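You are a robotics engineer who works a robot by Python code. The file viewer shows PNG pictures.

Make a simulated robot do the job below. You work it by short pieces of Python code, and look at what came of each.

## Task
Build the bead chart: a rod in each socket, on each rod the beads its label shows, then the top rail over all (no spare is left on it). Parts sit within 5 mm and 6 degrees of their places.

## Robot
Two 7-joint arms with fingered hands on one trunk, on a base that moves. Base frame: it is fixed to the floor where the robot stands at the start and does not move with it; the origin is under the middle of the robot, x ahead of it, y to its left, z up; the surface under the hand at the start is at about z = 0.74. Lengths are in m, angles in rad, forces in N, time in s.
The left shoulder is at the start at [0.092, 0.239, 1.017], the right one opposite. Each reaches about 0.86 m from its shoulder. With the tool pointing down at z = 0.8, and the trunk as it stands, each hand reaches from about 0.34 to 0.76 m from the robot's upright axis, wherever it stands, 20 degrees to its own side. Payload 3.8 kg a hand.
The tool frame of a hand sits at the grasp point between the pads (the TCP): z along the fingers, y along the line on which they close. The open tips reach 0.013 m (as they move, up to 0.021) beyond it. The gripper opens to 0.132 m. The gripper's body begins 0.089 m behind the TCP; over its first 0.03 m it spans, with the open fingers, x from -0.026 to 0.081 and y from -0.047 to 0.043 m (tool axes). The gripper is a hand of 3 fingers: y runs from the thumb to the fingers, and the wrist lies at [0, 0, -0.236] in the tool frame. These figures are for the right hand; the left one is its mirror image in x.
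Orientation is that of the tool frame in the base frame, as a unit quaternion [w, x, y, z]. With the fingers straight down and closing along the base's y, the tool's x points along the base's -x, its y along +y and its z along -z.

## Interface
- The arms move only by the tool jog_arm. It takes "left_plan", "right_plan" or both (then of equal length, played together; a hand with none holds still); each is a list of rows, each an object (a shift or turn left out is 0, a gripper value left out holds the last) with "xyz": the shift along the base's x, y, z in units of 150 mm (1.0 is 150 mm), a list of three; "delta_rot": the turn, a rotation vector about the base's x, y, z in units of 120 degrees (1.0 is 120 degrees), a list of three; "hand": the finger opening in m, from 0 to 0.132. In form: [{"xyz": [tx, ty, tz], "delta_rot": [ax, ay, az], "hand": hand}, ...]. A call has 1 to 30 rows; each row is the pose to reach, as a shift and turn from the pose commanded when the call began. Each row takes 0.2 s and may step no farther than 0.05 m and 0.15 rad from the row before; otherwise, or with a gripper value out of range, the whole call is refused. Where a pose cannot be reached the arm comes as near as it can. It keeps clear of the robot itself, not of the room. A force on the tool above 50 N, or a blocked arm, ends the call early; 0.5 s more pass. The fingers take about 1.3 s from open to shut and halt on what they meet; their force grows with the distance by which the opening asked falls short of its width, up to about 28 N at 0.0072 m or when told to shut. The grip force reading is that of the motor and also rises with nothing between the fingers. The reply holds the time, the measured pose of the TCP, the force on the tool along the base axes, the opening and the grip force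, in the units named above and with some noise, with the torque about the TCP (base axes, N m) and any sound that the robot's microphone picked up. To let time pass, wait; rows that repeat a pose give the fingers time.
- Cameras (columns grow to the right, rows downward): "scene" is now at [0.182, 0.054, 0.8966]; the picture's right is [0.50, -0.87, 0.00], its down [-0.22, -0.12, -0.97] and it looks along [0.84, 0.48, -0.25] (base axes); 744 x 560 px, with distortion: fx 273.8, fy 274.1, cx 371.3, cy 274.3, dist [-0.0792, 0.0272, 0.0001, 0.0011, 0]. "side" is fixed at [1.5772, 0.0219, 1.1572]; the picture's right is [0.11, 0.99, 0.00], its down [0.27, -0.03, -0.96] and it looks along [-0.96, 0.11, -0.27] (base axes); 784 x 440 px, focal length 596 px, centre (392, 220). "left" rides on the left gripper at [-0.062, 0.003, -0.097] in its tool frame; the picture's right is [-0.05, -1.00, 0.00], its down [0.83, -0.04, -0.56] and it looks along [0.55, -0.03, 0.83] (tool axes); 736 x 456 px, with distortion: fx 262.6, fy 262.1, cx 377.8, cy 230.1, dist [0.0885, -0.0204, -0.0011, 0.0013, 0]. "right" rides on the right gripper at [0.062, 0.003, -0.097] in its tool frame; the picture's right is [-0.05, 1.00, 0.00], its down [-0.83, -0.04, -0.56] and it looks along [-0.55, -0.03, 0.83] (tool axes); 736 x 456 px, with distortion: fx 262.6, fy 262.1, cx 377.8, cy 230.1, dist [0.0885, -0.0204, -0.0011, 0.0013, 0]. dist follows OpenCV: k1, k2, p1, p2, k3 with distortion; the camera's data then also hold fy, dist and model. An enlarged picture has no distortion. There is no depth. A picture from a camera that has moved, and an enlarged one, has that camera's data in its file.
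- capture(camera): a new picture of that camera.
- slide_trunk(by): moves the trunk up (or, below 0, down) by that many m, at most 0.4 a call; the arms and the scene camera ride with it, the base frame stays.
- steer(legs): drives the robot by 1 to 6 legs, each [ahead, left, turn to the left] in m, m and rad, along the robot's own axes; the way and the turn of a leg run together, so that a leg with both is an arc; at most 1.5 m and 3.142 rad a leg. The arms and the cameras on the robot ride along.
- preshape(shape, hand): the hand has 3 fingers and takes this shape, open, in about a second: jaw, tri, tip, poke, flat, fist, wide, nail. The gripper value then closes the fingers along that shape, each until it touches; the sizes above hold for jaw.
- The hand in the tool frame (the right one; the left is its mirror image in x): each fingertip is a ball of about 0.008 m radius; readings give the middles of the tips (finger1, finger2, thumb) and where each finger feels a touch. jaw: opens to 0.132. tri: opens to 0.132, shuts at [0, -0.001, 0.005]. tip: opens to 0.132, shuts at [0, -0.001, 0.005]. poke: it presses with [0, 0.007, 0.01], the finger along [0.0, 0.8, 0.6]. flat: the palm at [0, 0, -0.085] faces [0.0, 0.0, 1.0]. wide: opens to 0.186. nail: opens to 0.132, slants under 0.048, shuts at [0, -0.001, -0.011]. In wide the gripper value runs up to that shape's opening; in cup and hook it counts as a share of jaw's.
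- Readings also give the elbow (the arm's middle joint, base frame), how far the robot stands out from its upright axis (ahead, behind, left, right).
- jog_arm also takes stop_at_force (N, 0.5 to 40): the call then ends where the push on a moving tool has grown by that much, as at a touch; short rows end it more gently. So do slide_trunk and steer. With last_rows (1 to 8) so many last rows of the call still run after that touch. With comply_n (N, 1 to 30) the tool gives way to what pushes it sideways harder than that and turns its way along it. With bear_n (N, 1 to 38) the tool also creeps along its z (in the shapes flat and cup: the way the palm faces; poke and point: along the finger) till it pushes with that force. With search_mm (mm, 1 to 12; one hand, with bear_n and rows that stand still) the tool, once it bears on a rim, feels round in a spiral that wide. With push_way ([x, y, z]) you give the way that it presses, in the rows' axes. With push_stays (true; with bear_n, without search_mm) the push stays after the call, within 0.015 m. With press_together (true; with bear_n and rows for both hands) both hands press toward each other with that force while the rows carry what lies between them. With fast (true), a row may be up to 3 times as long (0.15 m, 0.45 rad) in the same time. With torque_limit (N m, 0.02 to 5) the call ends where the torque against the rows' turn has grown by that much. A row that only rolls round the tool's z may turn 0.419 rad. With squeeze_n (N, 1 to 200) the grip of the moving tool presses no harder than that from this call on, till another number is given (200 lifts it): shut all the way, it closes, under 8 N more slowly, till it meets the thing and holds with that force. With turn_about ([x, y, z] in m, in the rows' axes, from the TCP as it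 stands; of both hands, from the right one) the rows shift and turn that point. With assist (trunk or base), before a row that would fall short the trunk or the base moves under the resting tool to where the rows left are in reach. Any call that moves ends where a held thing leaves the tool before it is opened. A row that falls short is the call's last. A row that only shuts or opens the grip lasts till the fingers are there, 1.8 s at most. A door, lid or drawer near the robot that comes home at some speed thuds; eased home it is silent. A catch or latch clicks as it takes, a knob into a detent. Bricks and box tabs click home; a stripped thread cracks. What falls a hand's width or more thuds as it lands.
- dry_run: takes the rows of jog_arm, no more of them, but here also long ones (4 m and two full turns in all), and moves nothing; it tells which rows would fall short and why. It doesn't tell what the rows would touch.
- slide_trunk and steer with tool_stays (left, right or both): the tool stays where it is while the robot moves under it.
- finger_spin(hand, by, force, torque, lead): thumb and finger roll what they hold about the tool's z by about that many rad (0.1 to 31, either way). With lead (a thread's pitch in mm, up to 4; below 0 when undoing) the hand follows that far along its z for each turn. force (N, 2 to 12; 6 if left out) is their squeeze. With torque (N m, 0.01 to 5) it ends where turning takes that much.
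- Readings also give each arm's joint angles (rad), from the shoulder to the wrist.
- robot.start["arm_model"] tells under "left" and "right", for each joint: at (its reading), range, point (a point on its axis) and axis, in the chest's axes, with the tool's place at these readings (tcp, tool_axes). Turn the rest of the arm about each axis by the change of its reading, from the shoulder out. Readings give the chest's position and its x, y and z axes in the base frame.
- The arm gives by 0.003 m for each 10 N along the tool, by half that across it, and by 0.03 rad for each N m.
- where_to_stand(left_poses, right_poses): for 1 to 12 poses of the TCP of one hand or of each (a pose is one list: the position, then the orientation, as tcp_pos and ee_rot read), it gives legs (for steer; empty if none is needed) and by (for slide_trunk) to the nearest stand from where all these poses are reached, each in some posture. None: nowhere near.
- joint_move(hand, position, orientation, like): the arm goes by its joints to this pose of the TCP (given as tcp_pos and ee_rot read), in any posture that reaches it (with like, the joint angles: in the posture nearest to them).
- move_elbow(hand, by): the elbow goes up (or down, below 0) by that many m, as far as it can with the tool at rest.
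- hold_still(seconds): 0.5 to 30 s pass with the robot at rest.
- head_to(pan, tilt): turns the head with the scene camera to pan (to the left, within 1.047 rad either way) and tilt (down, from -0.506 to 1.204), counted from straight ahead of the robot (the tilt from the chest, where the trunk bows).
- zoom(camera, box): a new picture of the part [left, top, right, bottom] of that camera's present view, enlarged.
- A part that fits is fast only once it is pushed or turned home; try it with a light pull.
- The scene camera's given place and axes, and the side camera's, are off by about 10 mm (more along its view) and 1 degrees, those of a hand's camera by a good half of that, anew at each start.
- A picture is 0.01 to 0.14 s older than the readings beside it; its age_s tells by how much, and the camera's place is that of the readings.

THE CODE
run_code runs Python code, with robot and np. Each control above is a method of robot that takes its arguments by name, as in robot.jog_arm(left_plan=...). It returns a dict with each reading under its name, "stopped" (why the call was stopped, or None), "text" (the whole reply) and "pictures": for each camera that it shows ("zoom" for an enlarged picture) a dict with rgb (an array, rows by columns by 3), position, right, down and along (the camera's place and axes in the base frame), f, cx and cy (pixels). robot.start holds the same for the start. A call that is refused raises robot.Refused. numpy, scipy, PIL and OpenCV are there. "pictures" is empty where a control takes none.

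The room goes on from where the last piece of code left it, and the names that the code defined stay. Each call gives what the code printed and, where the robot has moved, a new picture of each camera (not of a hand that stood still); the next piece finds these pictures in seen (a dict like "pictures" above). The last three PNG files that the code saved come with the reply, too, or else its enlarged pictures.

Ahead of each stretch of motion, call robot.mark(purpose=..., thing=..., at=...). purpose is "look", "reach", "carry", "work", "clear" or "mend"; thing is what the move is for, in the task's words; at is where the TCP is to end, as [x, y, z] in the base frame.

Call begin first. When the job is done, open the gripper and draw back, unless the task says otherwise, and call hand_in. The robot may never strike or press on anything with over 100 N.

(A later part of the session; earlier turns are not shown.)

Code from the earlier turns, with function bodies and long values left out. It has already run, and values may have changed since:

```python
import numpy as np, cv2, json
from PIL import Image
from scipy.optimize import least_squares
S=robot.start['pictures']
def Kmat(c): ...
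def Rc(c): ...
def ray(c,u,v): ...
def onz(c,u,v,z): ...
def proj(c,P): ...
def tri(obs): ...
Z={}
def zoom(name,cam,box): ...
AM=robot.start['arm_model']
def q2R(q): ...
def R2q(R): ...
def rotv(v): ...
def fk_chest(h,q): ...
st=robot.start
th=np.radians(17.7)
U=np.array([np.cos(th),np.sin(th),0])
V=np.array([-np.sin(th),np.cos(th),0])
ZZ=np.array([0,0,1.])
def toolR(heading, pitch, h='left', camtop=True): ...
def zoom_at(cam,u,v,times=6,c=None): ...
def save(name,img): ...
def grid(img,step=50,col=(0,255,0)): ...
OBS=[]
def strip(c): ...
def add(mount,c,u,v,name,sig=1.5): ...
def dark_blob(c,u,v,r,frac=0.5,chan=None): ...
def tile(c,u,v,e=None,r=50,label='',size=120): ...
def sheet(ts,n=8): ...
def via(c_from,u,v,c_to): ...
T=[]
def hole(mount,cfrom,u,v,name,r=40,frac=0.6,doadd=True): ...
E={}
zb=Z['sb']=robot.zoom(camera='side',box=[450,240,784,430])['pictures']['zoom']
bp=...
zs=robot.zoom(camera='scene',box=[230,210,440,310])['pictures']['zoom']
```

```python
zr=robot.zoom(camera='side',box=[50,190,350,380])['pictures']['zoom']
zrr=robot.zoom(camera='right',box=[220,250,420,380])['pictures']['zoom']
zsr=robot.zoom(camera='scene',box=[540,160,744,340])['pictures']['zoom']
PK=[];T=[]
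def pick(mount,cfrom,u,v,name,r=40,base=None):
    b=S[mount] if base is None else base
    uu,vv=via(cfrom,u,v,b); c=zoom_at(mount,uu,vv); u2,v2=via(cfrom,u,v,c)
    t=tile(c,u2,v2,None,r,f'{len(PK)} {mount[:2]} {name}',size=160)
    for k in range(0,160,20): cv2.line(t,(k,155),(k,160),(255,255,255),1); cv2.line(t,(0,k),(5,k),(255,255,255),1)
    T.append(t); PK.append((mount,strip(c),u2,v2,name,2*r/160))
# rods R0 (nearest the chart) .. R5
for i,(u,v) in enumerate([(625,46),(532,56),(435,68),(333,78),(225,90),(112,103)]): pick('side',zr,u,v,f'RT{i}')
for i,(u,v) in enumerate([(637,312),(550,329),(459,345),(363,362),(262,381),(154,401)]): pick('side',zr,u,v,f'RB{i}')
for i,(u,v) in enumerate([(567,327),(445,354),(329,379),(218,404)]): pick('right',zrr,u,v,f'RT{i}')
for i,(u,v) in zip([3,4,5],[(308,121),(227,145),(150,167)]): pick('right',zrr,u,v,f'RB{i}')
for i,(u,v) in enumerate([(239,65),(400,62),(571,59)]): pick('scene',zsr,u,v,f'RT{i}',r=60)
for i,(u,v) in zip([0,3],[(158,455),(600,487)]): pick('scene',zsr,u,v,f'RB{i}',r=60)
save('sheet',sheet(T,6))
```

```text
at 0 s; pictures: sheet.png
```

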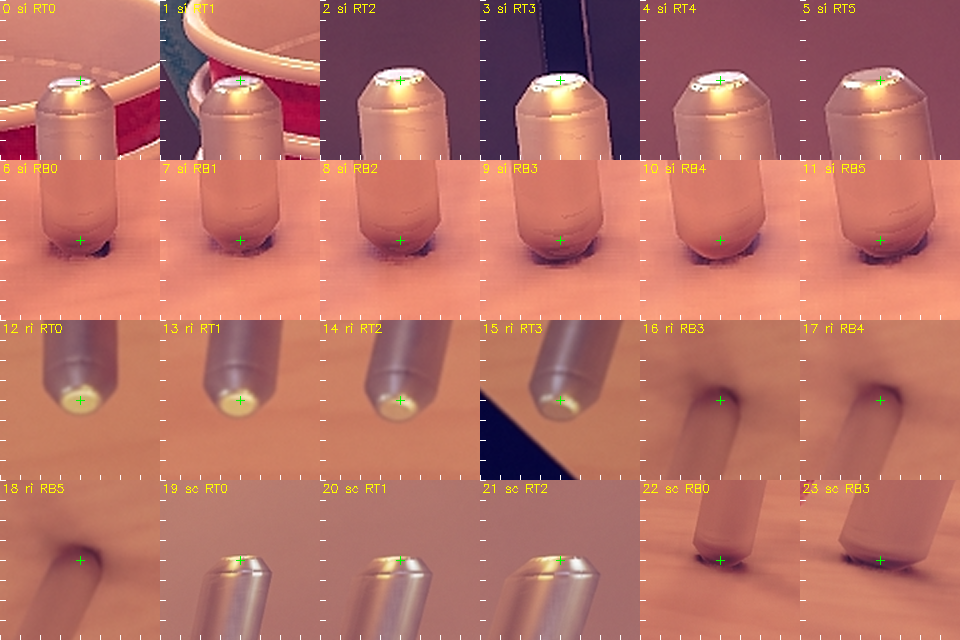

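```python
offs=[(-7,3),(0,2),(0,-5),(0,-2),(0,-3),(-1,-4),(0,6),(1,7),(2,6),(2,10),(2,12),(3,8),(1,0),(-1,2),(-2,6),(-1,4),(-3,2),(-1,0),(0,0),(-1,-2),(-3,-1),(-6,-1),(1,2),(3,3)]
for (m,c,u,v,n,k),(du,dv) in zip(PK,offs): add(m,c,u+du*k,v+dv*k,n,2.0 if 'T' in n else 3.5)
MOUNT={m:np.zeros(6) for m in ['scene','side','left','right']}
def fix(c,m,M=None):
    d=(MOUNT if M is None else M)[m]; R=Rc(c); u_,s_,vt=np.linalg.svd(R); R=u_@vt
    R2=R@rotv(d[3:]); o=dict(c); o['position']=np.array(c['position'])+R@d[:3]; o['right'],o['down'],o['along']=R2.T; return o
KNOWN={}
def bundle(obs,verbose=True):
    names=sorted({o[4] for o in obs if o[4] not in KNOWN})
    def key(n): return ('R'+n[2:]) if n[:2] in('RT','RB') else n
    keys=sorted({key(n) for n in names})
    zname=lambda n: 'zrt' if n[:2]=='RT' else 'ztab' if n[:2]=='RB' else 'zk' if n[0]=='K' else 'zb' if n[0]=='B' else 'z_'+n
    zs=sorted({zname(n) for n in names}); z0={'zrt':0.928,'ztab':0.74,'zk':0.779,'zb':0.77}
    x0=[MOUNT[m] for m in MOUNT]; xy=[];zz=[]
    init={}
    for n in names:
        oo=[o for o in obs if o[4]==n]
        if zname(n) in z0: init[n]=onz(fix(oo[0][1],oo[0][0]),oo[0][2],oo[0][3],z0[zname(n)])
        else: init[n]=tri([(fix(o[1],o[0]),o[2],o[3]) for o in oo])[0]; z0[zname(n)]=init[n][2]
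    for k in keys: xy.append([init[n] for n in names if key(n)==k][0][:2])
    x0=np.concatenate(x0+xy+[[z0[z] for z in zs]])
    def unpack(x):
        M={m:x[6*i:6*i+6] for i,m in enumerate(MOUNT)}; P=dict(KNOWN)
        for n in names:
            i=keys.index(key(n)); P[n]=np.array([x[24+2*i],x[25+2*i],x[24+2*len(keys)+zs.index(zname(n))]])
        return M,P
    pre=[]
    for m,c,u,v,n,s in obs:
        R=Rc(c); u_,s_,vt=np.linalg.svd(R); R=u_@vt; o,d=ray(c,u,v); dc=R.T@d; pre.append((R,o,dc/dc[2]))
    Rs=np.array([p[0] for p in pre]);Os=np.array([p[1] for p in pre]);Ds=np.array([p[2] for p in pre])
    mi=np.array([list(MOUNT).index(o[0]) for o in obs]); sg=np.array([np.hypot(o[5]/o[1]['f'],0.0008) for o in obs])
    def res(x):
        M,P=unpack(x); Rm=np.array([rotv(M[m][3:]) for m in MOUNT]); tm=np.array([M[m][:3] for m in MOUNT])
        Pw=np.array([P[o[4]] for o in obs]); q=np.einsum('nji,nj->ni',Rs,Pw-Os)-tm[mi]; q=np.einsum('nji,nj->ni',Rm[mi],q)
        r=((q[:,:2]/q[:,2:]-Ds[:,:2])/sg[:,None]/np.linalg.norm(Ds,axis=1)[:,None]).ravel()
        pr=[M[m]/(np.array([.006,.006,.010,.01,.01,.01])*(0.6 if m in('left','right') else 1)) for m in MOUNT]
        return np.concatenate([r]+pr)
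    s=least_squares(res,x0,loss='soft_l1',f_scale=2.0,x_scale=0.01)
    M,P=unpack(s.x); r=res(s.x)[:2*len(obs)].reshape(-1,2)
    if verbose:
        print('rms',np.sqrt((r**2).mean()),'worst',[(obs[i][0],obs[i][4],r[i].round(1)) for i in np.argsort(-np.abs(r).max(1))[:4]])
        sd=np.sqrt(np.diag(np.linalg.pinv(s.jac.T@s.jac)))
        for i,m in enumerate(M): print(m,(M[m]*1000).round(1),'+-',(sd[6*i:6*i+6]*1000).round(1))
    return M,P
MOUNT,P=bundle(OBS)
for n in P: print(n,P[n],'uv',round(P[n]@U,3),round(P[n]@V,3))
zf=robot.zoom(camera='side',box=[270,40,400,113])['pictures']['zoom']; save('a',grid(zf['rgb']))
zf2=robot.zoom(camera='side',box=[450,40,580,113])['pictures']['zoom']; save('b',grid(zf2['rgb']))
for h,c in (('right',zf),('left',zf2)):
    tips=np.array(st[h+'_tcp_pos'])+np.array(st[h+'_fingertips'])@q2R(st[h+'_ee_rot']).T
    print(h,proj(fix(c,'side'),tips))
```

```text
rms 0.17671126052557679 worst [('side', 'RB5', array([ 0.9, -0.1])), ('side', 'RT5', array([-0.8, -0. ])), ('side', 'RB1', array([-0.1, -0.5])), ('right', 'RB3', array([-0. , -0.5]))]
scene [ 3.6  0.3  6.3 -7.2 -7.4 -1.6] +- [3.1 3.5 3.3 3.5 3.9 1.7]
side [ 0.4  0.5  6.4  3.5 -2.7  4.8] +- [4.6 4.2 8.7 3.2 4.1 2.1]
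left [-2.4 -0.3  4.9 -0.7 -3.1  0.4] +- [3.2 3.  3.5 5.6 5.2 4.6]
right [-1.8  1.5 -5.1  0.1  0.6  4.5] +- [2.8 3.  3.4 3.7 2.8 3.1]
B00 [0.7333 0.2908 0.7695] uv 0.787 0.054
B01 [0.7017 0.3418 0.7695] uv 0.772 0.112
B02 [0.6699 0.3929 0.7695] uv 0.758 0.171
B03 [0.6383 0.4439 0.7695] uv 0.743 0.229
B04 [0.6063 0.4949 0.7695] uv 0.728 0.287
B05 [0.5747 0.546  0.7695] uv 0.714 0.345
B10 [0.7828 0.3212 0.7695] uv 0.843 0.068
B11 [0.751  0.3724 0.7695] uv 0.829 0.126
B12 [0.7191 0.4236 0.7695] uv 0.814 0.185
B13 [0.6874 0.4747 0.7695] uv 0.799 0.243
B14 [0.6555 0.5259 0.7695] uv 0.784 0.302
B15 [0.624  0.5769 0.7695] uv 0.77 0.36
B20 [0.8317 0.3522 0.7695] uv 0.899 0.083
B21 [0.7999 0.4033 0.7695] uv 0.885 0.141
B22 [0.7681 0.4545 0.7695] uv 0.87 0.199
B23 [0.7362 0.5057 0.7695] uv 0.855 0.258
B24 [0.705  0.5566 0.7695] uv 0.841 0.316
B25 [0.6731 0.6077 0.7695] uv 0.826 0.374
K0 [0.3433 0.6494 0.7728] uv 0.525 0.514
K1 [0.3535 0.5949 0.7728] uv 0.518 0.459
K2 [0.3668 0.5232 0.7728] uv 0.509 0.387
K3 [0.377  0.4689 0.7728] uv 0.502 0.332
K4 [0.3903 0.3974 0.7728] uv 0.493 0.26
K5 [0.4004 0.343  0.7728] uv 0.486 0.205
RB0 [ 0.6872 -0.0197  0.7387] uv 0.649 -0.228
RB1 [ 0.7049 -0.0772  0.7387] uv 0.648 -0.288
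RB2 [ 0.7226 -0.1344  0.7387] uv 0.648 -0.348
RB3 [ 0.7399 -0.1919  0.7387] uv 0.647 -0.408
RB4 [ 0.7585 -0.2491  0.7387] uv 0.647 -0.468
RB5 [ 0.7762 -0.3063  0.7387] uv 0.646 -0.528
RT0 [ 0.6872 -0.0197  0.9289] uv 0.649 -0.228
RT1 [ 0.7049 -0.0772  0.9289] uv 0.648 -0.288
RT2 [ 0.7226 -0.1344  0.9289] uv 0.648 -0.348
RT3 [ 0.7399 -0.1919  0.9289] uv 0.647 -0.408
RT4 [ 0.7585 -0.2491  0.9289] uv 0.647 -0.468
RT5 [ 0.7762 -0.3063  0.9289] uv 0.646 -0.528
right [[486.6788 351.2865]
 [488.8613 357.0224]
 [ 25.2024 355.6563]]
left [[604.2122 356.4618]
 [579.9253 351.0652]
 [185.7155 357.3457]]
at 0 s; pictures: a.png, b.png
```

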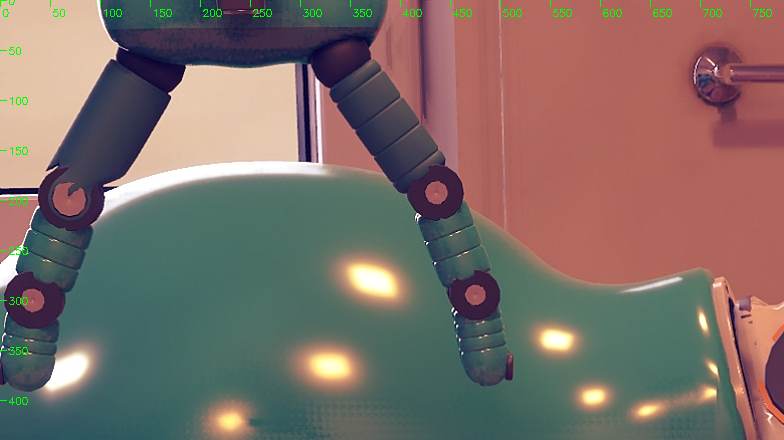

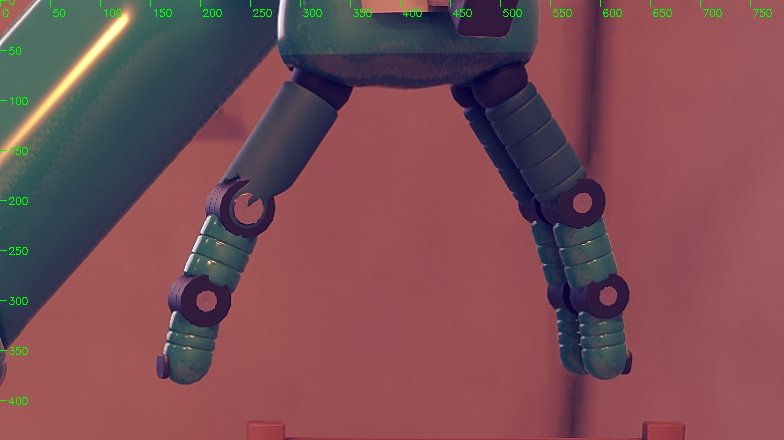

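```python
for h,c,lst in (('right',zf,[(2,28,364),(1,485,361)]),('left',zf2,[(2,186.5,361),(0,604,357)])):
    tips=np.array(st[h+'_tcp_pos'])+np.array(st[h+'_fingertips'])@q2R(st[h+'_ee_rot']).T
    for i,u,v in lst: KNOWN[f'tip0{h}{i}']=tips[i]; add('side',c,u,v,f'tip0{h}{i}',4)
MOUNT,P=bundle(OBS)
print(P['K0'],P['K5'],P['RT0'],P['RB5'],P['B00'])
F={m:fix(S[m],m) for m in S}
uv=lambda p:np.array([p@U,p@V,p[2]])
zt=P['RB0'][2]
zrail=fix(robot.zoom(camera='side',box=[570,280,784,410])['pictures']['zoom'],'side')
for zz in (0.765,0.77):
    print('rail top',zz,[onz(zrail,u,v,zz) for u,v in [(108,261),(173,288),(599,56),(540,38)]])
print('rail bottom',[onz(zrail,u,v,zt+0.008) for u,v in [(106,305),(168,333),(593,92)]])
print('rack bottom',[onz(zrail,u,v,zt+0.008) for u,v in [(240,383),(323,419),(756,133)]])
zs2=fix(zs,'scene')
print(tri([(zrail,108,261),(zs2,624,245)]),tri([(zrail,540,38),(zs2,172,247)]))
print('cups')
for (u,v),(u2,v2) in zip([(284,207),(392,244),(632,189),(685,182)],[(682,200),(501,200),(198,201),(145,202)]):
    p=tri([(F['side'],u,v),(F['scene'],u2,v2)]); print(p,uv(p[0]))
print(uv(tri([(F['side'],284,207),(F['right'],346,260)])[0]),uv(tri([(F['side'],392,244),(F['right'],451,356)])[0]))
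print('edge')
for m,pts in (('right',[(100,205),(130,184),(300,110),(575,0),(300,392),(520,353)]),('left',[(200,200),(440,140),(736,55),(40,0)]),('side',[(30,301),(200,274),(440,240),(784,260),(720,420)])):
    for u,v in pts: print(m,uv(onz(F[m],u,v,zt)))
print('head lens',tri([(F['side'],339,166),(F['left'],696,266)]))
z=robot.zoom(camera='left',box=[440,200,736,456])
z=robot.zoom(camera='side',box=[220,130,420,260])
```

```text
rms 0.20020033698826759 worst [('side', 'RB5', array([ 0.9, -0.2])), ('side', 'RT5', array([-0.8,  0. ])), ('side', 'tip0right1', array([0.8, 0.1])), ('side', 'tip0right2', array([-0.5, -0.7]))]
scene [ 3.4 -0.8  6.  -7.6 -6.9 -1.5] +- [2.6 2.1 2.9 3.5 3.7 1.7]
side [ 1.3  0.5  5.7  4.4 -3.5  5.6] +- [4.5 3.7 4.5 3.  3.6 1.9]
left [-2.3  0.   4.3 -0.9 -3.1  0.6] +- [2.4 2.7 2.7 5.6 4.8 4.5]
right [-1.6  1.8 -6.  -0.2  0.   4.8] +- [1.8 2.8 2.1 3.6 2.6 3. ]
[0.3434 0.649  0.7738] [0.4003 0.343  0.7738] [ 0.6869 -0.0198  0.9299] [ 0.7759 -0.3066  0.7396] [0.7335 0.2908 0.7704]
rail top 0.765 [array([0.8853, 0.3557, 0.765 ]), array([0.9086, 0.3715, 0.765 ]), array([0.717 , 0.6803, 0.765 ]), array([0.6918, 0.6661, 0.765 ])]
rail top 0.77 [array([0.8941, 0.3514, 0.77  ]), array([0.9171, 0.367 , 0.77  ]), array([0.7279, 0.6718, 0.77  ]), array([0.7031, 0.6579, 0.77  ])]
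rail bottom [array([0.8887, 0.3548, 0.7476]), array([0.9119, 0.3696, 0.7476]), array([0.7207, 0.6772, 0.7476])]
rack bottom [array([0.9486, 0.3801, 0.7476]), array([0.9745, 0.3981, 0.7476]), array([0.7738, 0.722 , 0.7476])]
(array([0.8902, 0.3533, 0.7678]), [5.723310563306795e-06, 5.723310563300099e-06]) (array([0.7003, 0.6598, 0.7682]), [0.0005018838422001345, 0.0005018838421999402])
cups
(array([ 0.5238, -0.0575,  0.8978]), [0.0028568388701992256, 0.002856838870199187]) [ 0.4815 -0.214   0.8978]
(array([0.7812, 0.1099, 0.9009]), [0.0003676547517224966, 0.00036765475172241525]) [ 0.7776 -0.1328  0.9009]
(array([0.4807, 0.6191, 0.8997]), [0.001636136919721197, 0.0016361369197211524]) [0.6462 0.4436 0.8997]
(array([0.4391, 0.7554, 0.9007]), [0.0011808868708313, 0.001180886870831583]) [0.648  0.5861 0.9007]
[ 0.4996 -0.2171  0.8997] [ 0.7759 -0.1327  0.9   ]
edge
right [ 0.3399 -0.639   0.7396]
right [ 0.3266 -0.5585  0.7396]
right [ 0.3212 -0.2275  0.7396]
right [0.341  0.1481 0.7396]
right [ 1.0676 -0.6589  0.7396]
right [1.0975 0.0252 0.7396]
left [0.3509 0.6579 0.7396]
left [0.3485 0.2384 0.7396]
left [ 0.3501 -0.1241  0.7396]
left [0.6182 0.6696 0.7396]
side [ 0.3474 -0.6448  0.7396]
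side [ 0.3338 -0.3533  0.7396]
side [0.337  0.1845 0.7396]
side [0.7635 0.7648 0.7396]
side [1.1007 0.1439 0.7396]
head lens (array([0.1649, 0.05  , 0.9038]), [0.0018063463253144923, 0.001806346325314634])
at 0 s; pictures: 105_zoom.png, 106_zoom.png, 107_zoom.png
```

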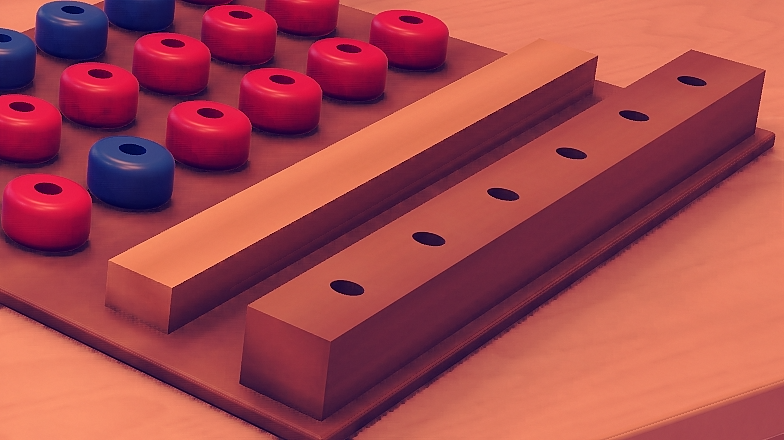

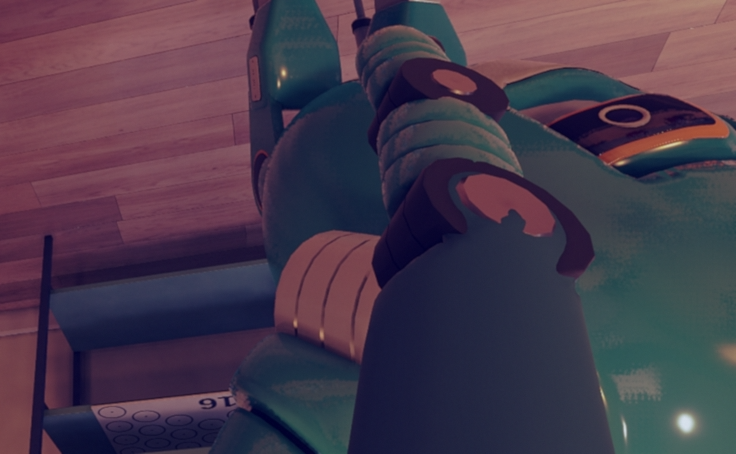

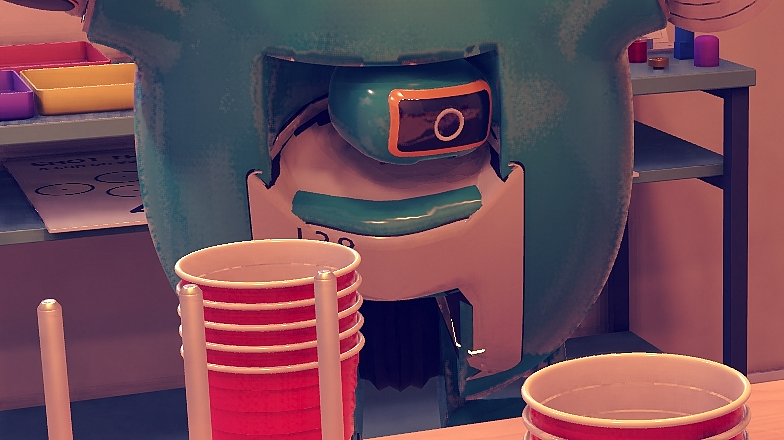

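```python
import time
def Rz(a): return rotv([0,0,a])
def fk_full(h,q):
    m=AM[h]; R=np.eye(3); t=np.zeros(3); pts=np.zeros((7,3)); axs=np.zeros((7,3))
    for i in range(7):
        p=PT[h][i]; a=AX[h][i]; pts[i]=R@p+t; axs[i]=R@a
        d=q[i]-m['at'][i]; K=KX[h][i]; Ri=np.eye(3)+np.sin(d)*K+(1-np.cos(d))*K@K
        t=R@(p-Ri@p)+t; R=R@Ri
    return R@np.array(m['tcp'])+t, R@TAX[h], pts, axs
PT={h:np.array(AM[h]['point']) for h in AM}; AX={h:np.array(AM[h]['axis'])/np.linalg.norm(AM[h]['axis'],axis=1)[:,None] for h in AM}
KX={h:[np.array([[0,-a[2],a[1]],[a[2],0,-a[0]],[-a[1],a[0],0]]) for a in AX[h]] for h in AM}
def orth(R):
    u_,s_,vt=np.linalg.svd(R); return u_@vt
TAX={h:orth(np.array(AM[h]['tool_axes']).T) for h in AM}
RNG={h:np.array(AM[h]['range']) for h in AM}
def logR(R): return cv2.Rodrigues(np.ascontiguousarray(R))[0].ravel()
def ik(h,p,R,chest,q0,it=60,center=0.02):
    cp,cR=chest; pc=cR.T@(p-cp); Rc_=cR.T@R; q=np.array(q0,float); lo,hi=RNG[h].T; mid=(lo+hi)/2; hw=(hi-lo)/2
    for k in range(it):
        t,Rt,pts,axs=fk_full(h,q)
        e=np.concatenate([pc-t,0.3*logR(Rc_@Rt.T)])
        J=np.vstack([np.cross(axs,t-pts).T,0.3*axs.T])
        Ji=J.T@np.linalg.inv(J@J.T+1e-4*np.eye(6))
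        dq=Ji@e
        if k<it-8: dq=dq-(np.eye(7)-Ji@J)@(center*10*((q-mid)/hw)**3)
        n=np.abs(dq).max(); dq*=min(1,0.3/max(n,1e-9)); q=np.clip(q+dq,lo+0.01,hi-0.01)
    t,Rt,pts,axs=fk_full(h,q)
    err=np.linalg.norm(pc-t)+0.3*np.linalg.norm(logR(Rc_@Rt.T))
    return q,err,np.min(np.minimum(q-lo,hi-q)),cp+pts@cR.T
def W(u,v,z): return U*u+V*v+ZZ*z
def chest_at(u,v,psi,dz=0,pitch=0.54,cx=0.0512):
    return W(u,v,1.0249+dz)+Rz(psi)@np.array([cx,0,0]), Rz(psi)@rotv([0,pitch,0])
def downR(xhead):
    x=np.array([np.cos(xhead),np.sin(xhead),0]); z=np.array([0,0,-1.]); return np.array([x,np.cross(z,x),z]).T
rng=np.random.default_rng(0)
def sols(h,p,R,chest,n=14):
    out=[]
    for i in range(n):
        q0=rng.uniform(*RNG[h].T); q,e,m,pts=ik(h,p,R,chest,q0,it=50,center=0.05)
        if e<0.002 and not any(np.abs(q-o[0]).max()<0.5 for o in out): out.append((q,m,uv(pts[3])))
    return sorted(out,key=lambda o:-o[1])
d=np.radians
ch=chest_at(0.14,0.22,th,0.05)
for nm,p,R in [('R0',P['RT0']-[0,0,.03],toolR(th+d(-25),d(25),'right')),('R5',P['RT5']-[0,0,.03],toolR(th+d(-45),d(25),'right')),
   ('K5',P['K5']+[0,0,.16],toolR(th+d(60),d(25),'right')),('K0',P['K0']+[0,0,.16],toolR(th+d(70),d(25),'right')),
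   ('B00',P['B00']-[0,0,.01],downR(d(-103))),('B12',P['B12']-[0,0,.01],downR(d(-103))),('T5',P['K5']+[0,0,.19],downR(d(-103))),('T0',P['K0']+[0,0,.19],downR(d(-103)))]:
    print(nm)
    for o in sols('right',p,R,ch): print('   ',o[0].round(2),round(o[1],2),o[2].round(2))
```

```text
R0
    [-0.32  1.83  0.46  2.39  0.19 -1.21 -2.8 ] 0.13 [ 0.27 -0.33  1.13]
    [ 0.27  2.13 -0.26  2.42  0.16 -1.16 -2.48] 0.09 [ 0.31 -0.3   1.2 ]
    [ 0.41  0.77  0.36  2.43  0.15 -1.45  2.29] 0.08 [ 0.24 -0.24  0.83]
    [ 0.65  0.28  0.58  2.45  0.05 -1.51  1.71] 0.07 [ 0.29 -0.1   0.75]
R5
    [ 0.83  0.6   1.06  1.72  0.14 -1.2   1.49] 0.8 [ 0.35 -0.19  0.82]
    [ 0.02  1.31  0.56  1.68 -2.73  0.88 -0.47] 0.13 [ 0.2  -0.34  0.99]
    [2.46 0.92 2.39 1.7  2.76 0.84 2.48] 0.1 [ 0.51 -0.15  1.2 ]
    [-0.68  1.71  0.75  1.64  0.33 -0.68 -2.94] 0.06 [ 0.23 -0.34  1.13]
K5
K0
    [ 1.39  0.04 -0.85  1.95  0.41 -1.22  1.96] 0.44 [0.46 0.07 0.86]
    [ 2.66  0.3  -1.96  1.97  0.07 -0.67 -2.44] 0.31 [0.51 0.1  1.23]
    [ 1.76  0.29 -1.15  1.96 -2.67  1.01 -0.69] 0.19 [0.54 0.04 0.96]
B00
    [ 1.94  0.82 -1.48  1.11 -1.5   1.35  1.24] 0.66 [ 0.55 -0.11  1.06]
    [ 1.57  0.61 -0.61  1.09  0.95 -1.78 -2.02] 0.23 [ 0.53 -0.09  0.95]
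    [ 2.08 -0.22  1.77  1.1   1.72  1.49  0.08] 0.18 [0.51 0.16 1.03]
B12
    [ 2.02  0.35 -1.48  0.52 -1.46  1.4   1.14] 0.48 [0.56 0.04 1.04]
    [ 1.92  0.31 -1.02  0.51  1.22 -1.53 -2.02] 0.48 [0.55 0.04 1.02]
    [ 2.06 -0.15  1.66  0.52  1.75  1.48  0.6 ] 0.25 [0.52 0.14 1.03]
T5
    [ 2.28  0.83 -1.17  2.14  1.91 -1.63 -0.75] 0.37 [ 0.54 -0.09  1.17]
    [ 2.43  0.88 -1.35  2.15 -1.16  1.49  2.33] 0.37 [ 0.52 -0.09  1.21]
T0
    [ 2.61 -0.2  -1.38  0.61 -1.19  1.64  1.9 ] 0.2 [0.44 0.23 1.17]
    [ 2.48 -0.24 -1.04  0.6   1.56 -1.77 -1.22] 0.16 [0.44 0.23 1.14]
at 0 s; pictures: none, as the robot has not moved
```

```python
CUPS=[W(0.50,-0.217,0),W(0.777,-0.133,0),W(0.647,0.444,0),W(0.648,0.586,0)]
def clear_pts(pts,tcp):
    # least clearance of arm links from table and cups
    segs=[(pts[1],pts[3],0.06),(pts[3],pts[5],0.052),(pts[5],pts[5]+(tcp-pts[5])*0.45,0.045)]
    best=1
    for a,b,r in segs:
        for s in np.linspace(0,1,8):
            p=a+(b-a)*s
            du=max(0.34-p@U,0); best=min(best,np.hypot(du,max(p[2]-0.775,0))-r)
            for c in CUPS: best=min(best,np.hypot(max(np.linalg.norm((p-c)[:2])-0.05,0),max(p[2]-0.902,0))-r)
    return best
t0=time.time()
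qA=np.array([0.83,0.9,0.5,1.9,0.14,-1.2,1.8])
for (u0,v0,dpsi,dz) in [(0.0,0.2,0,0.05),(0.0,0.15,10,0.05),(-0.03,0.12,15,0.05),(0.0,0.15,10,0.12),(0.03,0.2,0,0.12),(-0.05,0.15,20,0.12)]:
    ch=chest_at(u0,v0,th+d(dpsi),dz,pitch=0.54)
    print((u0,v0,dpsi,dz),'shoulder',uv(ch[0]+ch[1]@PT['right'][1]).round(2))
    for nm,p,hs in [('R0',P['RT0']-[0,0,.03],(-30,-10,10)),('R5',P['RT5']-[0,0,.03],(-45,-25)),('K5',P['K5']+[0,0,.15],(20,40,60)),('K0',P['K0']+[0,0,.15],(40,60))]:
        s=''
        for hd in hs:
            q,e,m,pts=ik('right',p,toolR(th+d(hd),d(25),'right'),ch,qA if nm[0]=='R' else np.array([1.4,0.3,-0.6,1.9,0.3,-1.2,2.0]),it=40,center=0.03)
            s+=f' | {hd}: e{e*1000:.0f} m{m:.2f} c{clear_pts(pts,p):.2f} el{uv(pts[3]).round(2)}'
        print('  ',nm,s)
print(time.time()-t0)
```

```text
(0.0, 0.2, 0, 0.05) shoulder [ 0.1  -0.03  1.09]
   R0  | -30: e0 m0.52 c0.01 el[ 0.26 -0.04  0.79] | -10: e0 m0.52 c0.01 el[ 0.22 -0.16  0.79] | 10: e0 m0.68 c0.01 el[ 0.18 -0.27  0.85]
   R5  | -45: e0 m0.98 c0.02 el[ 0.32 -0.17  0.87] | -25: e0 m1.08 c0.10 el[ 0.23 -0.27  0.89]
   K5  | 20: e0 m0.06 c0.09 el[0.18 0.03 0.76] | 40: e0 m0.04 c0.04 el[ 0.24 -0.1   0.79] | 60: e0 m0.18 c0.04 el[ 0.27 -0.2   0.85]
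   K0  | 40: e0 m0.20 c0.05 el[0.3  0.12 0.88] | 60: e0 m0.42 c0.06 el[0.34 0.07 0.89]
(0.0, 0.15, 10, 0.05) shoulder [ 0.14 -0.06  1.09]
   R0  | -30: e0 m0.35 c-0.00 el[ 0.28 -0.04  0.78] | -10: e0 m0.34 c0.01 el[ 0.24 -0.18  0.78] | 10: e0 m0.48 c0.01 el[ 0.19 -0.3   0.84]
   R5  | -45: e0 m0.90 c0.01 el[ 0.34 -0.18  0.84] | -25: e0 m0.97 c0.07 el[ 0.23 -0.3   0.85]
   K5  | 20: e0 m0.05 c0.09 el[0.19 0.03 0.76] | 40: e21 m0.01 c0.02 el[ 0.26 -0.08  0.77] | 60: e0 m0.08 c-0.00 el[ 0.31 -0.2   0.83]
   K0  | 40: e0 m0.22 c0.04 el[0.31 0.12 0.88] | 60: e0 m0.43 c0.05 el[0.36 0.07 0.88]
(-0.03, 0.12, 15, 0.05) shoulder [ 0.12 -0.08  1.09]
   R0  | -30: e0 m0.38 c0.00 el[ 0.27 -0.04  0.78] | -10: e0 m0.35 c0.01 el[ 0.24 -0.17  0.78] | 10: e0 m0.48 c0.01 el[ 0.19 -0.3   0.83]
   R5  | -45: e0 m0.91 c0.01 el[ 0.33 -0.18  0.84] | -25: e0 m0.94 c0.07 el[ 0.23 -0.3   0.85]
   K5  | 20: e0 m0.12 c0.09 el[0.19 0.02 0.77] | 40: e0 m0.05 c0.02 el[ 0.26 -0.08  0.77] | 60: e0 m0.14 c-0.00 el[ 0.31 -0.19  0.83]
   K0  | 40: e0 m0.24 c0.06 el[0.3  0.12 0.89] | 60: e0 m0.45 c0.06 el[0.35 0.07 0.89]
(0.0, 0.15, 10, 0.12) shoulder [ 0.14 -0.06  1.16]
   R0  | -30: e0 m0.44 c0.01 el[ 0.23 -0.06  0.83] | -10: e0 m0.42 c0.01 el[ 0.2  -0.16  0.83] | 10: e0 m0.55 c0.01 el[ 0.17 -0.27  0.88]
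   R5  | -45: e0 m0.88 c0.02 el[ 0.31 -0.17  0.89] | -25: e0 m1.09 c0.11 el[ 0.22 -0.27  0.9 ]
   K5  | 20: e0 m0.13 c0.14 el[ 0.13 -0.02  0.81] | 40: e0 m0.07 c0.10 el[ 0.18 -0.1   0.81] | 60: e0 m0.16 c0.06 el[ 0.25 -0.19  0.86]
   K0  | 40: e0 m0.19 c0.09 el[0.28 0.11 0.91] | 60: e0 m0.40 c0.08 el[0.33 0.06 0.92]
(0.03, 0.2, 0, 0.12) shoulder [ 0.13 -0.03  1.16]
   R0  | -30: e0 m0.50 c0.01 el[ 0.23 -0.05  0.83] | -10: e0 m0.50 c0.01 el[ 0.19 -0.14  0.84] | 10: e0 m0.65 c0.01 el[ 0.16 -0.25  0.89]
   R5  | -45: e0 m0.90 c0.03 el[ 0.31 -0.16  0.9 ] | -25: e0 m1.19 c0.12 el[ 0.22 -0.26  0.92]
   K5  | 20: e0 m0.07 c0.14 el[0.12 0.   0.81] | 40: e0 m0.04 c0.11 el[ 0.17 -0.09  0.82] | 60: e0 m0.16 c0.08 el[ 0.23 -0.19  0.87]
   K0  | 40: e0 m0.16 c0.08 el[0.28 0.12 0.9 ] | 60: e0 m0.37 c0.08 el[0.33 0.07 0.91]
(-0.05, 0.15, 20, 0.12) shoulder [ 0.12 -0.04  1.16]
   R0  | -30: e0 m0.50 c0.01 el[ 0.23 -0.03  0.83] | -10: e0 m0.50 c0.01 el[ 0.19 -0.14  0.83] | 10: e0 m0.65 c0.01 el[ 0.16 -0.26  0.89]
   R5  | -45: e0 m1.04 c0.03 el[ 0.3  -0.17  0.9 ] | -25: e0 m1.20 c0.12 el[ 0.22 -0.27  0.92]
   K5  | 20: e0 m0.09 c0.14 el[ 0.13 -0.01  0.81] | 40: e0 m0.06 c0.11 el[ 0.18 -0.1   0.82] | 60: e0 m0.18 c0.08 el[ 0.24 -0.2   0.88]
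   K0  | 40: e0 m0.31 c0.09 el[0.26 0.12 0.9 ] | 60: e0 m0.53 c0.07 el[0.31 0.07 0.91]
1.5094451904296875
at 0 s; pictures: none, as the robot has not moved
```

```python
L=lambda a:[float(x) for x in a]
robot.mark(purpose='reach',thing='rod',at=L(P['RT0']-[0,0,0.025]))
r=robot.slide_trunk(by=0.10)
print(r['text'])
cur=r
```

```text
t: 1.8
left_tcp_pos: [0.3097, 0.4292, 1.1655]
left_ee_rot: [-0.003, 0.0, 1.0, 0.001]
left_wrist_force: [0.5, 0.4, 0.1]
left_wrist_torque: [0.02, -0.05, 0.02]
left_grip_width: 0.1319
left_grip_force: 0.1
left_shape: jaw
left_fingertips: [[-0.0119, 0.0736, 0.0049], [0.0127, 0.0738, 0.0047], [0.0001, -0.0749, 0.0041]]
left_joint angles: [1.178, 2.189, -0.339, 1.873, -0.901, 1.897, -1.162]
left_elbow: [0.0464, 0.5155, 1.2889]
right_tcp_pos: [0.3725, -0.0009, 1.176]
right_ee_rot: [-0.001, 0.001, 1.0, 0.0]
right_wrist_force: [0.0, -0.1, 0.3]
right_wrist_torque: [-0.03, 0.0, 0.0]
right_grip_width: 0.132
right_grip_force: 0.0
right_shape: jaw
right_fingertips: [[0.0121, 0.0743, 0.0047], [-0.0117, 0.074, 0.0049], [0.0007, -0.0751, 0.0034]]
right_joint angles: [2.234, 0.677, -0.899, 1.635, 2.018, -2.011, 0.068]
right_elbow: [0.3638, -0.2676, 1.2739]
trunk travel left (down, up): [-0.425, 0.057]
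robot x, y, heading: [0.0033, -0.0013, -0.001]
stands out: [0.445, 0.28, 0.593, 0.332]
chest position: [0.024, -0.0003, 1.1261]
chest axes: [[0.9381, -0.0001, -0.3463], [0.0, 1.0, 0.0], [0.3463, 0.0, 0.9381]]
head pan, tilt: [0.524, 0.253]
at 2 s; pictures: scene, right, left, side
```

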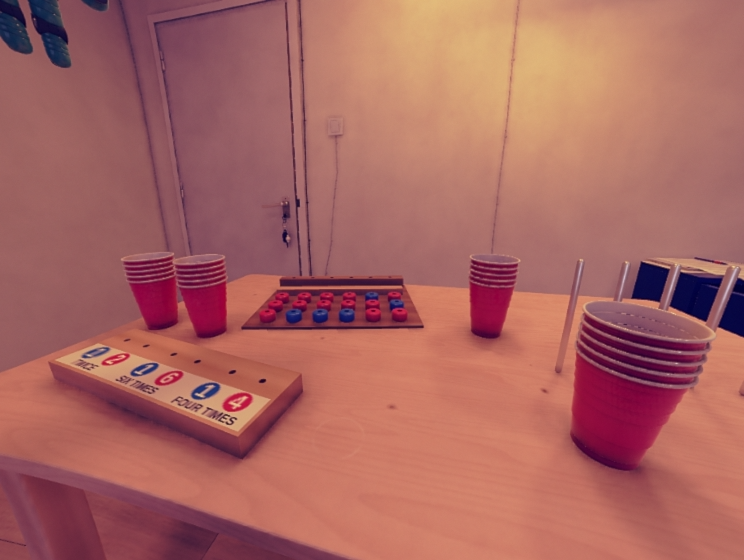

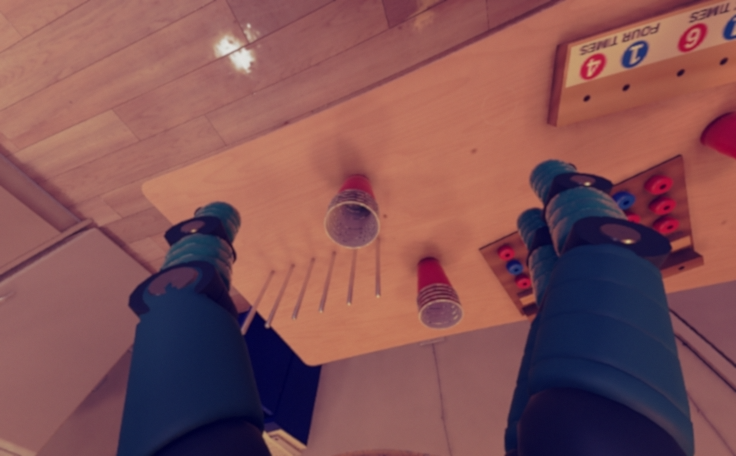

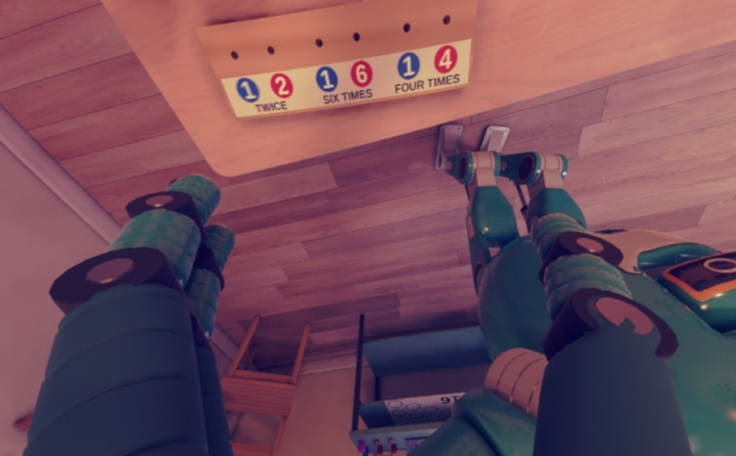

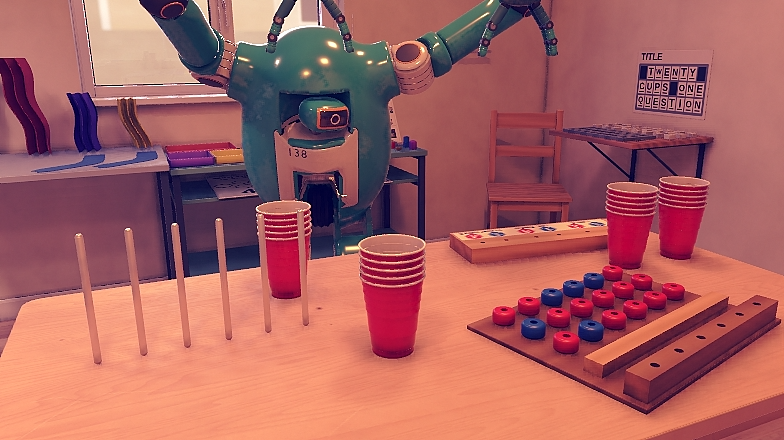

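```python
def cap(m): return robot.capture(camera=m)['pictures'][m]
SIZE={'side':(784,440),'scene':(744,560),'left':(736,456),'right':(736,456)}
def circ(p,r,n=24,R=np.eye(3)):
    a=np.linspace(0,2*np.pi,n,endpoint=False); return p+(np.c_[np.cos(a),np.sin(a),0*a]*r)@R.T
def zoom_pt(m,base,p,times=6):
    cf=fix(base,m); 
    if (p-cf['position'])@cf['along']<0.02: return None
    u,v=proj(cf,p)[0]; Wd,Hd=SIZE[m]
    if not(5<u<Wd-5 and 5<v<Hd-5): return None
    c=zoom_at(m,u,v,times); u2,v2=proj(fix(c,m),p)[0]
    if not(10<u2<c['rgb'].shape[1]-10 and 10<v2<c['rgb'].shape[0]-10): return None
    return c,u2,v2
def auto_holes(m,names,base=None,T=None,doadd=True,tol=0.004):
    base=cap(m) if base is None else base; out={}
    for n in names:
        z=zoom_pt(m,base,P[n])
        if z is None: continue
        c,u,v=z; cc=proj(fix(c,m),circ(P[n],0.0057,48)); ev=np.linalg.eigvalsh(np.cov(cc.T)); a,b=np.sqrt(2*ev[::-1])
        try: e=dark_blob(c,u,v,int(a*1.5+8),0.8 if n[0]=='K' and m in('left','right') else 0.55)
        except Exception: e=None
        ok=e is not None and abs(e['a']/a-1)<0.15 and abs(e['b']-b)<0.15*b+1.5 and np.hypot(e['u']-u,e['v']-v)<tol/0.0057*a
        if T is not None: T.append(tile(c,u,v,e if ok else None,a*1.5+8,m[:2]+' '+n))
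        if ok:
            out[n]=(c,e)
            if doadd: add(m,c,e['u'],e['v'],n)
    return out
KN=[f'K{i}' for i in range(6)]; BN=[f'B{a}{b}' for a in range(3) for b in range(6)]
T=[]
for m in ('left','right','scene'):
    o=auto_holes(m,KN+(BN if m!='left' else []),T=T); print(m,list(o))
save('sheet',sheet(T,10))
MOUNT,P=bundle(OBS)
def chest2(u,v,psi): return W(u,v,1.1261)+Rz(psi)@np.array([0.0207,0.001,0]), Rz(psi)@rotv([0,0.3537,0])
for (u0,v0,dpsi) in [(0.0,0.15,0),(0.0,0.12,10),(-0.03,0.12,10),(0.0,0.10,0),(0.03,0.12,0)]:
    ch=chest2(u0,v0,th+d(dpsi))
    print((u0,v0,dpsi),'shoulder',uv(ch[0]+ch[1]@PT['right'][1]).round(2))
    for nm,p,hs in [('R0',P['RT0']-[0,0,.03],(-20,0,20)),('R5',P['RT5']-[0,0,.03],(-25,-10)),('K5',P['K5']+[0,0,.15],(35,50,65)),('K0',P['K0']+[0,0,.15],(50,65))]:
        s=''
        for hd in hs:
            q,e,m,pts=ik('right',p,toolR(th+d(hd),d(28),'right'),ch,qA if nm[0]=='R' else np.array([1.4,0.3,-0.6,1.9,0.3,-1.2,2.0]),it=40,center=0.03)
            s+=f' | {hd}: e{e*1000:.0f} m{m:.2f} c{clear_pts(pts,p):.2f} el{uv(pts[3]).round(2)}'
        print('  ',nm,s,q.round(1))
```

```text
left ['K0', 'K1', 'K2', 'K3', 'K4', 'K5']
right ['K2', 'K3', 'K4', 'K5']
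scene ['K0', 'K1', 'K2', 'K3', 'K4', 'K5', 'B00', 'B01', 'B02', 'B03', 'B04', 'B05', 'B10', 'B11', 'B12', 'B13', 'B14', 'B15', 'B20', 'B21', 'B22', 'B23', 'B24', 'B25']
rms 0.5407658308131209 worst [('right', 'K4', array([3.3, 1.1])), ('right', 'K5', array([2.8, 0.9])), ('right', 'K5', array([-2.5, -1.5])), ('right', 'K4', array([-2.2, -1.1]))]
scene [  4.5  -2.6   6.2 -10.8  -8.3  -0.6] +- [2.3 1.8 2.2 2.1 3.3 1.2]
side [-0.8  1.8  7.2  5.8 -1.9  6. ] +- [4.2 2.8 3.6 2.2 3.3 1.7]
left [-5.3 -0.8  1.2 -6.5  3.1  6.4] +- [1.8 2.3 2.3 2.5 3.2 3.5]
right [-2.1  0.6 -5.2 -4.1  0.   2.2] +- [1.5 2.5 1.9 2.7 2.5 2.7]
(0.0, 0.15, 0) shoulder [ 0.06 -0.08  1.15]
   R0  | -20: e0 m0.55 c0.01 el[ 0.21 -0.12  0.84] | 0: e0 m0.68 c0.01 el[ 0.19 -0.22  0.85] | 20: e0 m0.86 c0.02 el[ 0.17 -0.31  0.91] [ 0.6  0.8  0.2  1.6  1.1 -0.9  1.3]
   R5  | -25: e0 m1.08 c0.12 el[ 0.23 -0.27  0.92] | -10: e0 m1.00 c0.14 el[ 0.2  -0.33  0.95] [ 0.7  0.9  0.5  1.   1.  -0.8  1.1]
   K5  | 35: e0 m0.28 c0.10 el[ 0.19 -0.09  0.83] | 50: e0 m0.32 c0.08 el[ 0.23 -0.16  0.86] | 65: e0 m0.43 c0.09 el[ 0.26 -0.22  0.91] [ 0.9  0.6 -0.6  2.1  0.9 -1.   1.6]
   K0  | 50: e0 m0.17 c0.12 el[0.29 0.08 0.97] | 65: e0 m0.32 c0.10 el[0.32 0.05 0.99] [ 1.5 -0.1 -0.9  1.1  0.7 -0.7  1.8]
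(0.0, 0.12, 10) shoulder [ 0.1  -0.1   1.15]
   R0  | -20: e0 m0.48 c0.01 el[ 0.22 -0.12  0.82] | 0: e0 m0.51 c0.01 el[ 0.2  -0.23  0.84] | 20: e0 m0.68 c0.02 el[ 0.18 -0.33  0.9 ] [ 0.4  0.8  0.4  1.8  1.  -1.   1.4]
   R5  | -25: e0 m0.99 c0.10 el[ 0.23 -0.29  0.89] | -10: e0 m1.13 c0.14 el[ 0.19 -0.35  0.93] [ 0.4  0.9  0.7  1.3  0.9 -0.9  1.2]
   K5  | 35: e0 m0.20 c0.08 el[ 0.2  -0.08  0.81] | 50: e0 m0.22 c0.05 el[ 0.25 -0.16  0.84] | 65: e0 m0.32 c0.06 el[ 0.29 -0.22  0.89] [ 0.8  0.6 -0.4  2.2  0.8 -1.1  1.7]
   K0  | 50: e0 m0.23 c0.12 el[0.31 0.08 0.95] | 65: e0 m0.39 c0.10 el[0.34 0.05 0.97] [ 1.4 -0.  -0.7  1.2  0.5 -0.8  1.8]
(-0.03, 0.12, 10) shoulder [ 0.07 -0.1   1.15]
   R0  | -20: e0 m0.54 c0.01 el[ 0.22 -0.11  0.83] | 0: e0 m0.62 c0.01 el[ 0.19 -0.22  0.84] | 20: e0 m0.79 c0.02 el[ 0.17 -0.32  0.9 ] [ 0.5  0.8  0.3  1.7  1.  -0.9  1.4]
   R5  | -25: e0 m1.03 c0.11 el[ 0.23 -0.28  0.9 ] | -10: e0 m1.13 c0.14 el[ 0.19 -0.35  0.94] [ 0.5  0.9  0.7  1.2  0.9 -0.9  1.2]
   K5  | 35: e0 m0.28 c0.09 el[ 0.19 -0.09  0.82] | 50: e0 m0.31 c0.07 el[ 0.24 -0.16  0.85] | 65: e0 m0.42 c0.08 el[ 0.27 -0.22  0.9 ] [ 0.9  0.7 -0.4  2.1  0.9 -1.   1.6]
   K0  | 50: e0 m0.25 c0.12 el[0.29 0.08 0.97] | 65: e0 m0.40 c0.10 el[0.32 0.05 0.99] [ 1.5 -0.  -0.7  1.   0.6 -0.7  1.7]
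(0.0, 0.1, 0) shoulder [ 0.06 -0.13  1.15]
   R0  | -20: e0 m0.49 c0.01 el[ 0.21 -0.14  0.84] | 0: e0 m0.62 c0.01 el[ 0.19 -0.24  0.84] | 20: e0 m0.77 c0.02 el[ 0.18 -0.34  0.9 ] [ 0.6  0.7  0.1  1.7  0.9 -1.   1.4]
   R5  | -25: e0 m0.95 c0.10 el[ 0.23 -0.29  0.89] | -10: e0 m1.11 c0.14 el[ 0.18 -0.36  0.93] [ 0.7  0.8  0.5  1.3  0.8 -0.9  1.3]
   K5  | 35: e0 m0.39 c0.09 el[ 0.2  -0.1   0.83] | 50: e0 m0.40 c0.07 el[ 0.24 -0.17  0.86] | 65: e0 m0.50 c0.08 el[ 0.28 -0.22  0.9 ] [ 1.   0.5 -0.6  2.   0.8 -1.   1.6]
   K0  | 50: e0 m0.04 c0.12 el[0.28 0.08 1.01] | 65: e0 m0.17 c0.10 el[0.31 0.05 1.03] [ 1.7 -0.2 -0.9  0.7  0.8 -0.6  1.7]
(0.03, 0.12, 0) shoulder [ 0.09 -0.11  1.15]
   R0  | -20: e0 m0.51 c0.01 el[ 0.22 -0.14  0.83] | 0: e0 m0.53 c0.01 el[ 0.2  -0.24  0.84] | 20: e0 m0.69 c0.02 el[ 0.18 -0.34  0.9 ] [ 0.5  0.8  0.2  1.8  1.  -1.   1.4]
   R5  | -25: e0 m0.98 c0.09 el[ 0.23 -0.29  0.89] | -10: e0 m1.11 c0.14 el[ 0.19 -0.36  0.93] [ 0.6  0.9  0.5  1.3  0.9 -0.9  1.3]
   K5  | 35: e0 m0.26 c0.08 el[ 0.2  -0.09  0.82] | 50: e0 m0.27 c0.05 el[ 0.25 -0.16  0.84] | 65: e0 m0.37 c0.06 el[ 0.29 -0.22  0.89] [ 0.9  0.5 -0.6  2.1  0.8 -1.1  1.7]
   K0  | 50: e0 m0.10 c0.12 el[0.31 0.07 0.98] | 65: e0 m0.23 c0.10 el[0.34 0.04 0.99] [ 1.5 -0.2 -0.9  1.1  0.6 -0.7  1.8]
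at 2 s; pictures: sheet.png
```

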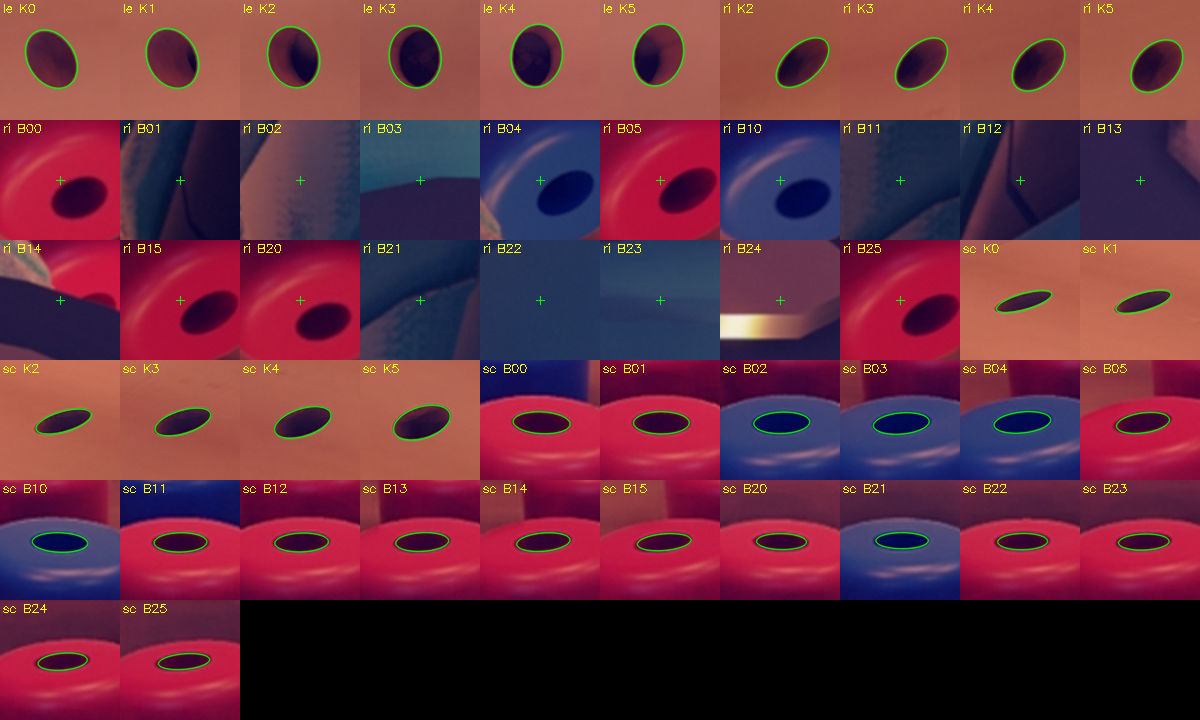

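```python
for m in ('right','scene'):
    for i in range(4):
        c=cap(m); print(m,c['position'],c['right'],c['down'],c['along'])
print(seen['right']['position'],seen['right']['right'],seen['right']['along'])
for o in OBS:
    if o[0]=='right' and o[4] in('K5','K4','B05'): print(o[4],o[1]['position'],o[1]['right'],o[1]['along'],o[1]['f'],o[1]['cx'],o[1]['cy'])
for rr in (st,cur):
    R=q2R(rr['right_ee_rot']); print(np.array(rr['right_tcp_pos'])+R@[0.062,0.003,-0.097],R@[-0.05,1,0],R@[-0.55,-0.03,0.83],rr['right_ee_rot'])
    p,Rt,_,_=fk_full('right',rr['right_joint angles']); Ca=np.array(rr['chest axes']); print('  fk',np.array(rr['chest position'])+Ca.T@p,logR(orth(Ca.T@Rt)@R.T))
```

```text
right [0.31   0.0033 1.2733] [0.0546 0.9985 0.003 ] [ 0.8319 -0.0472  0.5528] [ 0.5521 -0.0276 -0.8333]
right [0.31   0.0033 1.2733] [0.0546 0.9985 0.003 ] [ 0.8319 -0.0472  0.5528] [ 0.5521 -0.0276 -0.8333]
right [0.31   0.0033 1.2733] [0.0546 0.9985 0.003 ] [ 0.8319 -0.0472  0.5528] [ 0.5521 -0.0276 -0.8333]
right [0.31   0.0033 1.2733] [0.0546 0.9985 0.003 ] [ 0.8319 -0.0472  0.5528] [ 0.5521 -0.0276 -0.8333]
scene [0.1967 0.054  1.0092] [ 0.4999 -0.8661 -0.0003] [-0.2172 -0.125  -0.9681] [ 0.8384  0.484  -0.2506]
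scene [0.1967 0.054  1.0092] [ 0.4999 -0.8661 -0.0003] [-0.2172 -0.125  -0.9681] [ 0.8384  0.484  -0.2506]
scene [0.1967 0.054  1.0092] [ 0.4999 -0.8661 -0.0003] [-0.2172 -0.125  -0.9681] [ 0.8384  0.484  -0.2506]
scene [0.1967 0.054  1.0092] [ 0.4999 -0.8661 -0.0003] [-0.2172 -0.125  -0.9681] [ 0.8384  0.484  -0.2506]
[0.31   0.0033 1.2733] [0.0546 0.9985 0.003 ] [ 0.5521 -0.0276 -0.8333]
K5 [0.3098 0.0034 1.1747] [0.0544 0.9986 0.0004] [ 0.5535 -0.0298 -0.8323] 1622.6 -1099.1 938.2
K4 [0.3098 0.0034 1.1747] [0.0544 0.9986 0.0004] [ 0.5535 -0.0298 -0.8323] 1643.2 -1338.4 1013.3
B05 [0.3098 0.0034 1.1747] [0.0544 0.9986 0.0004] [ 0.5535 -0.0298 -0.8323] 1657.3 -1367.5 346.9
K4 [0.31   0.0033 1.2733] [0.0546 0.9985 0.003 ] [ 0.5521 -0.0276 -0.8333] 1622.6 -1039.1 1052.9
K5 [0.31   0.0033 1.2733] [0.0546 0.9985 0.003 ] [ 0.5521 -0.0276 -0.8333] 1609.1 -818.6 993.7
[0.3096 0.0032 1.1734] [0.052  0.9999 0.    ] [ 0.5499 -0.0311 -0.83  ] [0.0, 0.001, 1.0, 0.0]
  fk [ 0.3723 -0.0007  1.0768] [-0.     -0.0015 -0.0005]
[0.3107 0.0022 1.2731] [ 0.052   0.9999 -0.0001] [ 0.5483 -0.0311 -0.8311] [-0.001, 0.001, 1.0, 0.0]
  fk [ 0.3727 -0.0009  1.1752] [ 0.0006 -0.0002 -0.0005]
at 2 s; pictures: none, as the robot has not moved
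```

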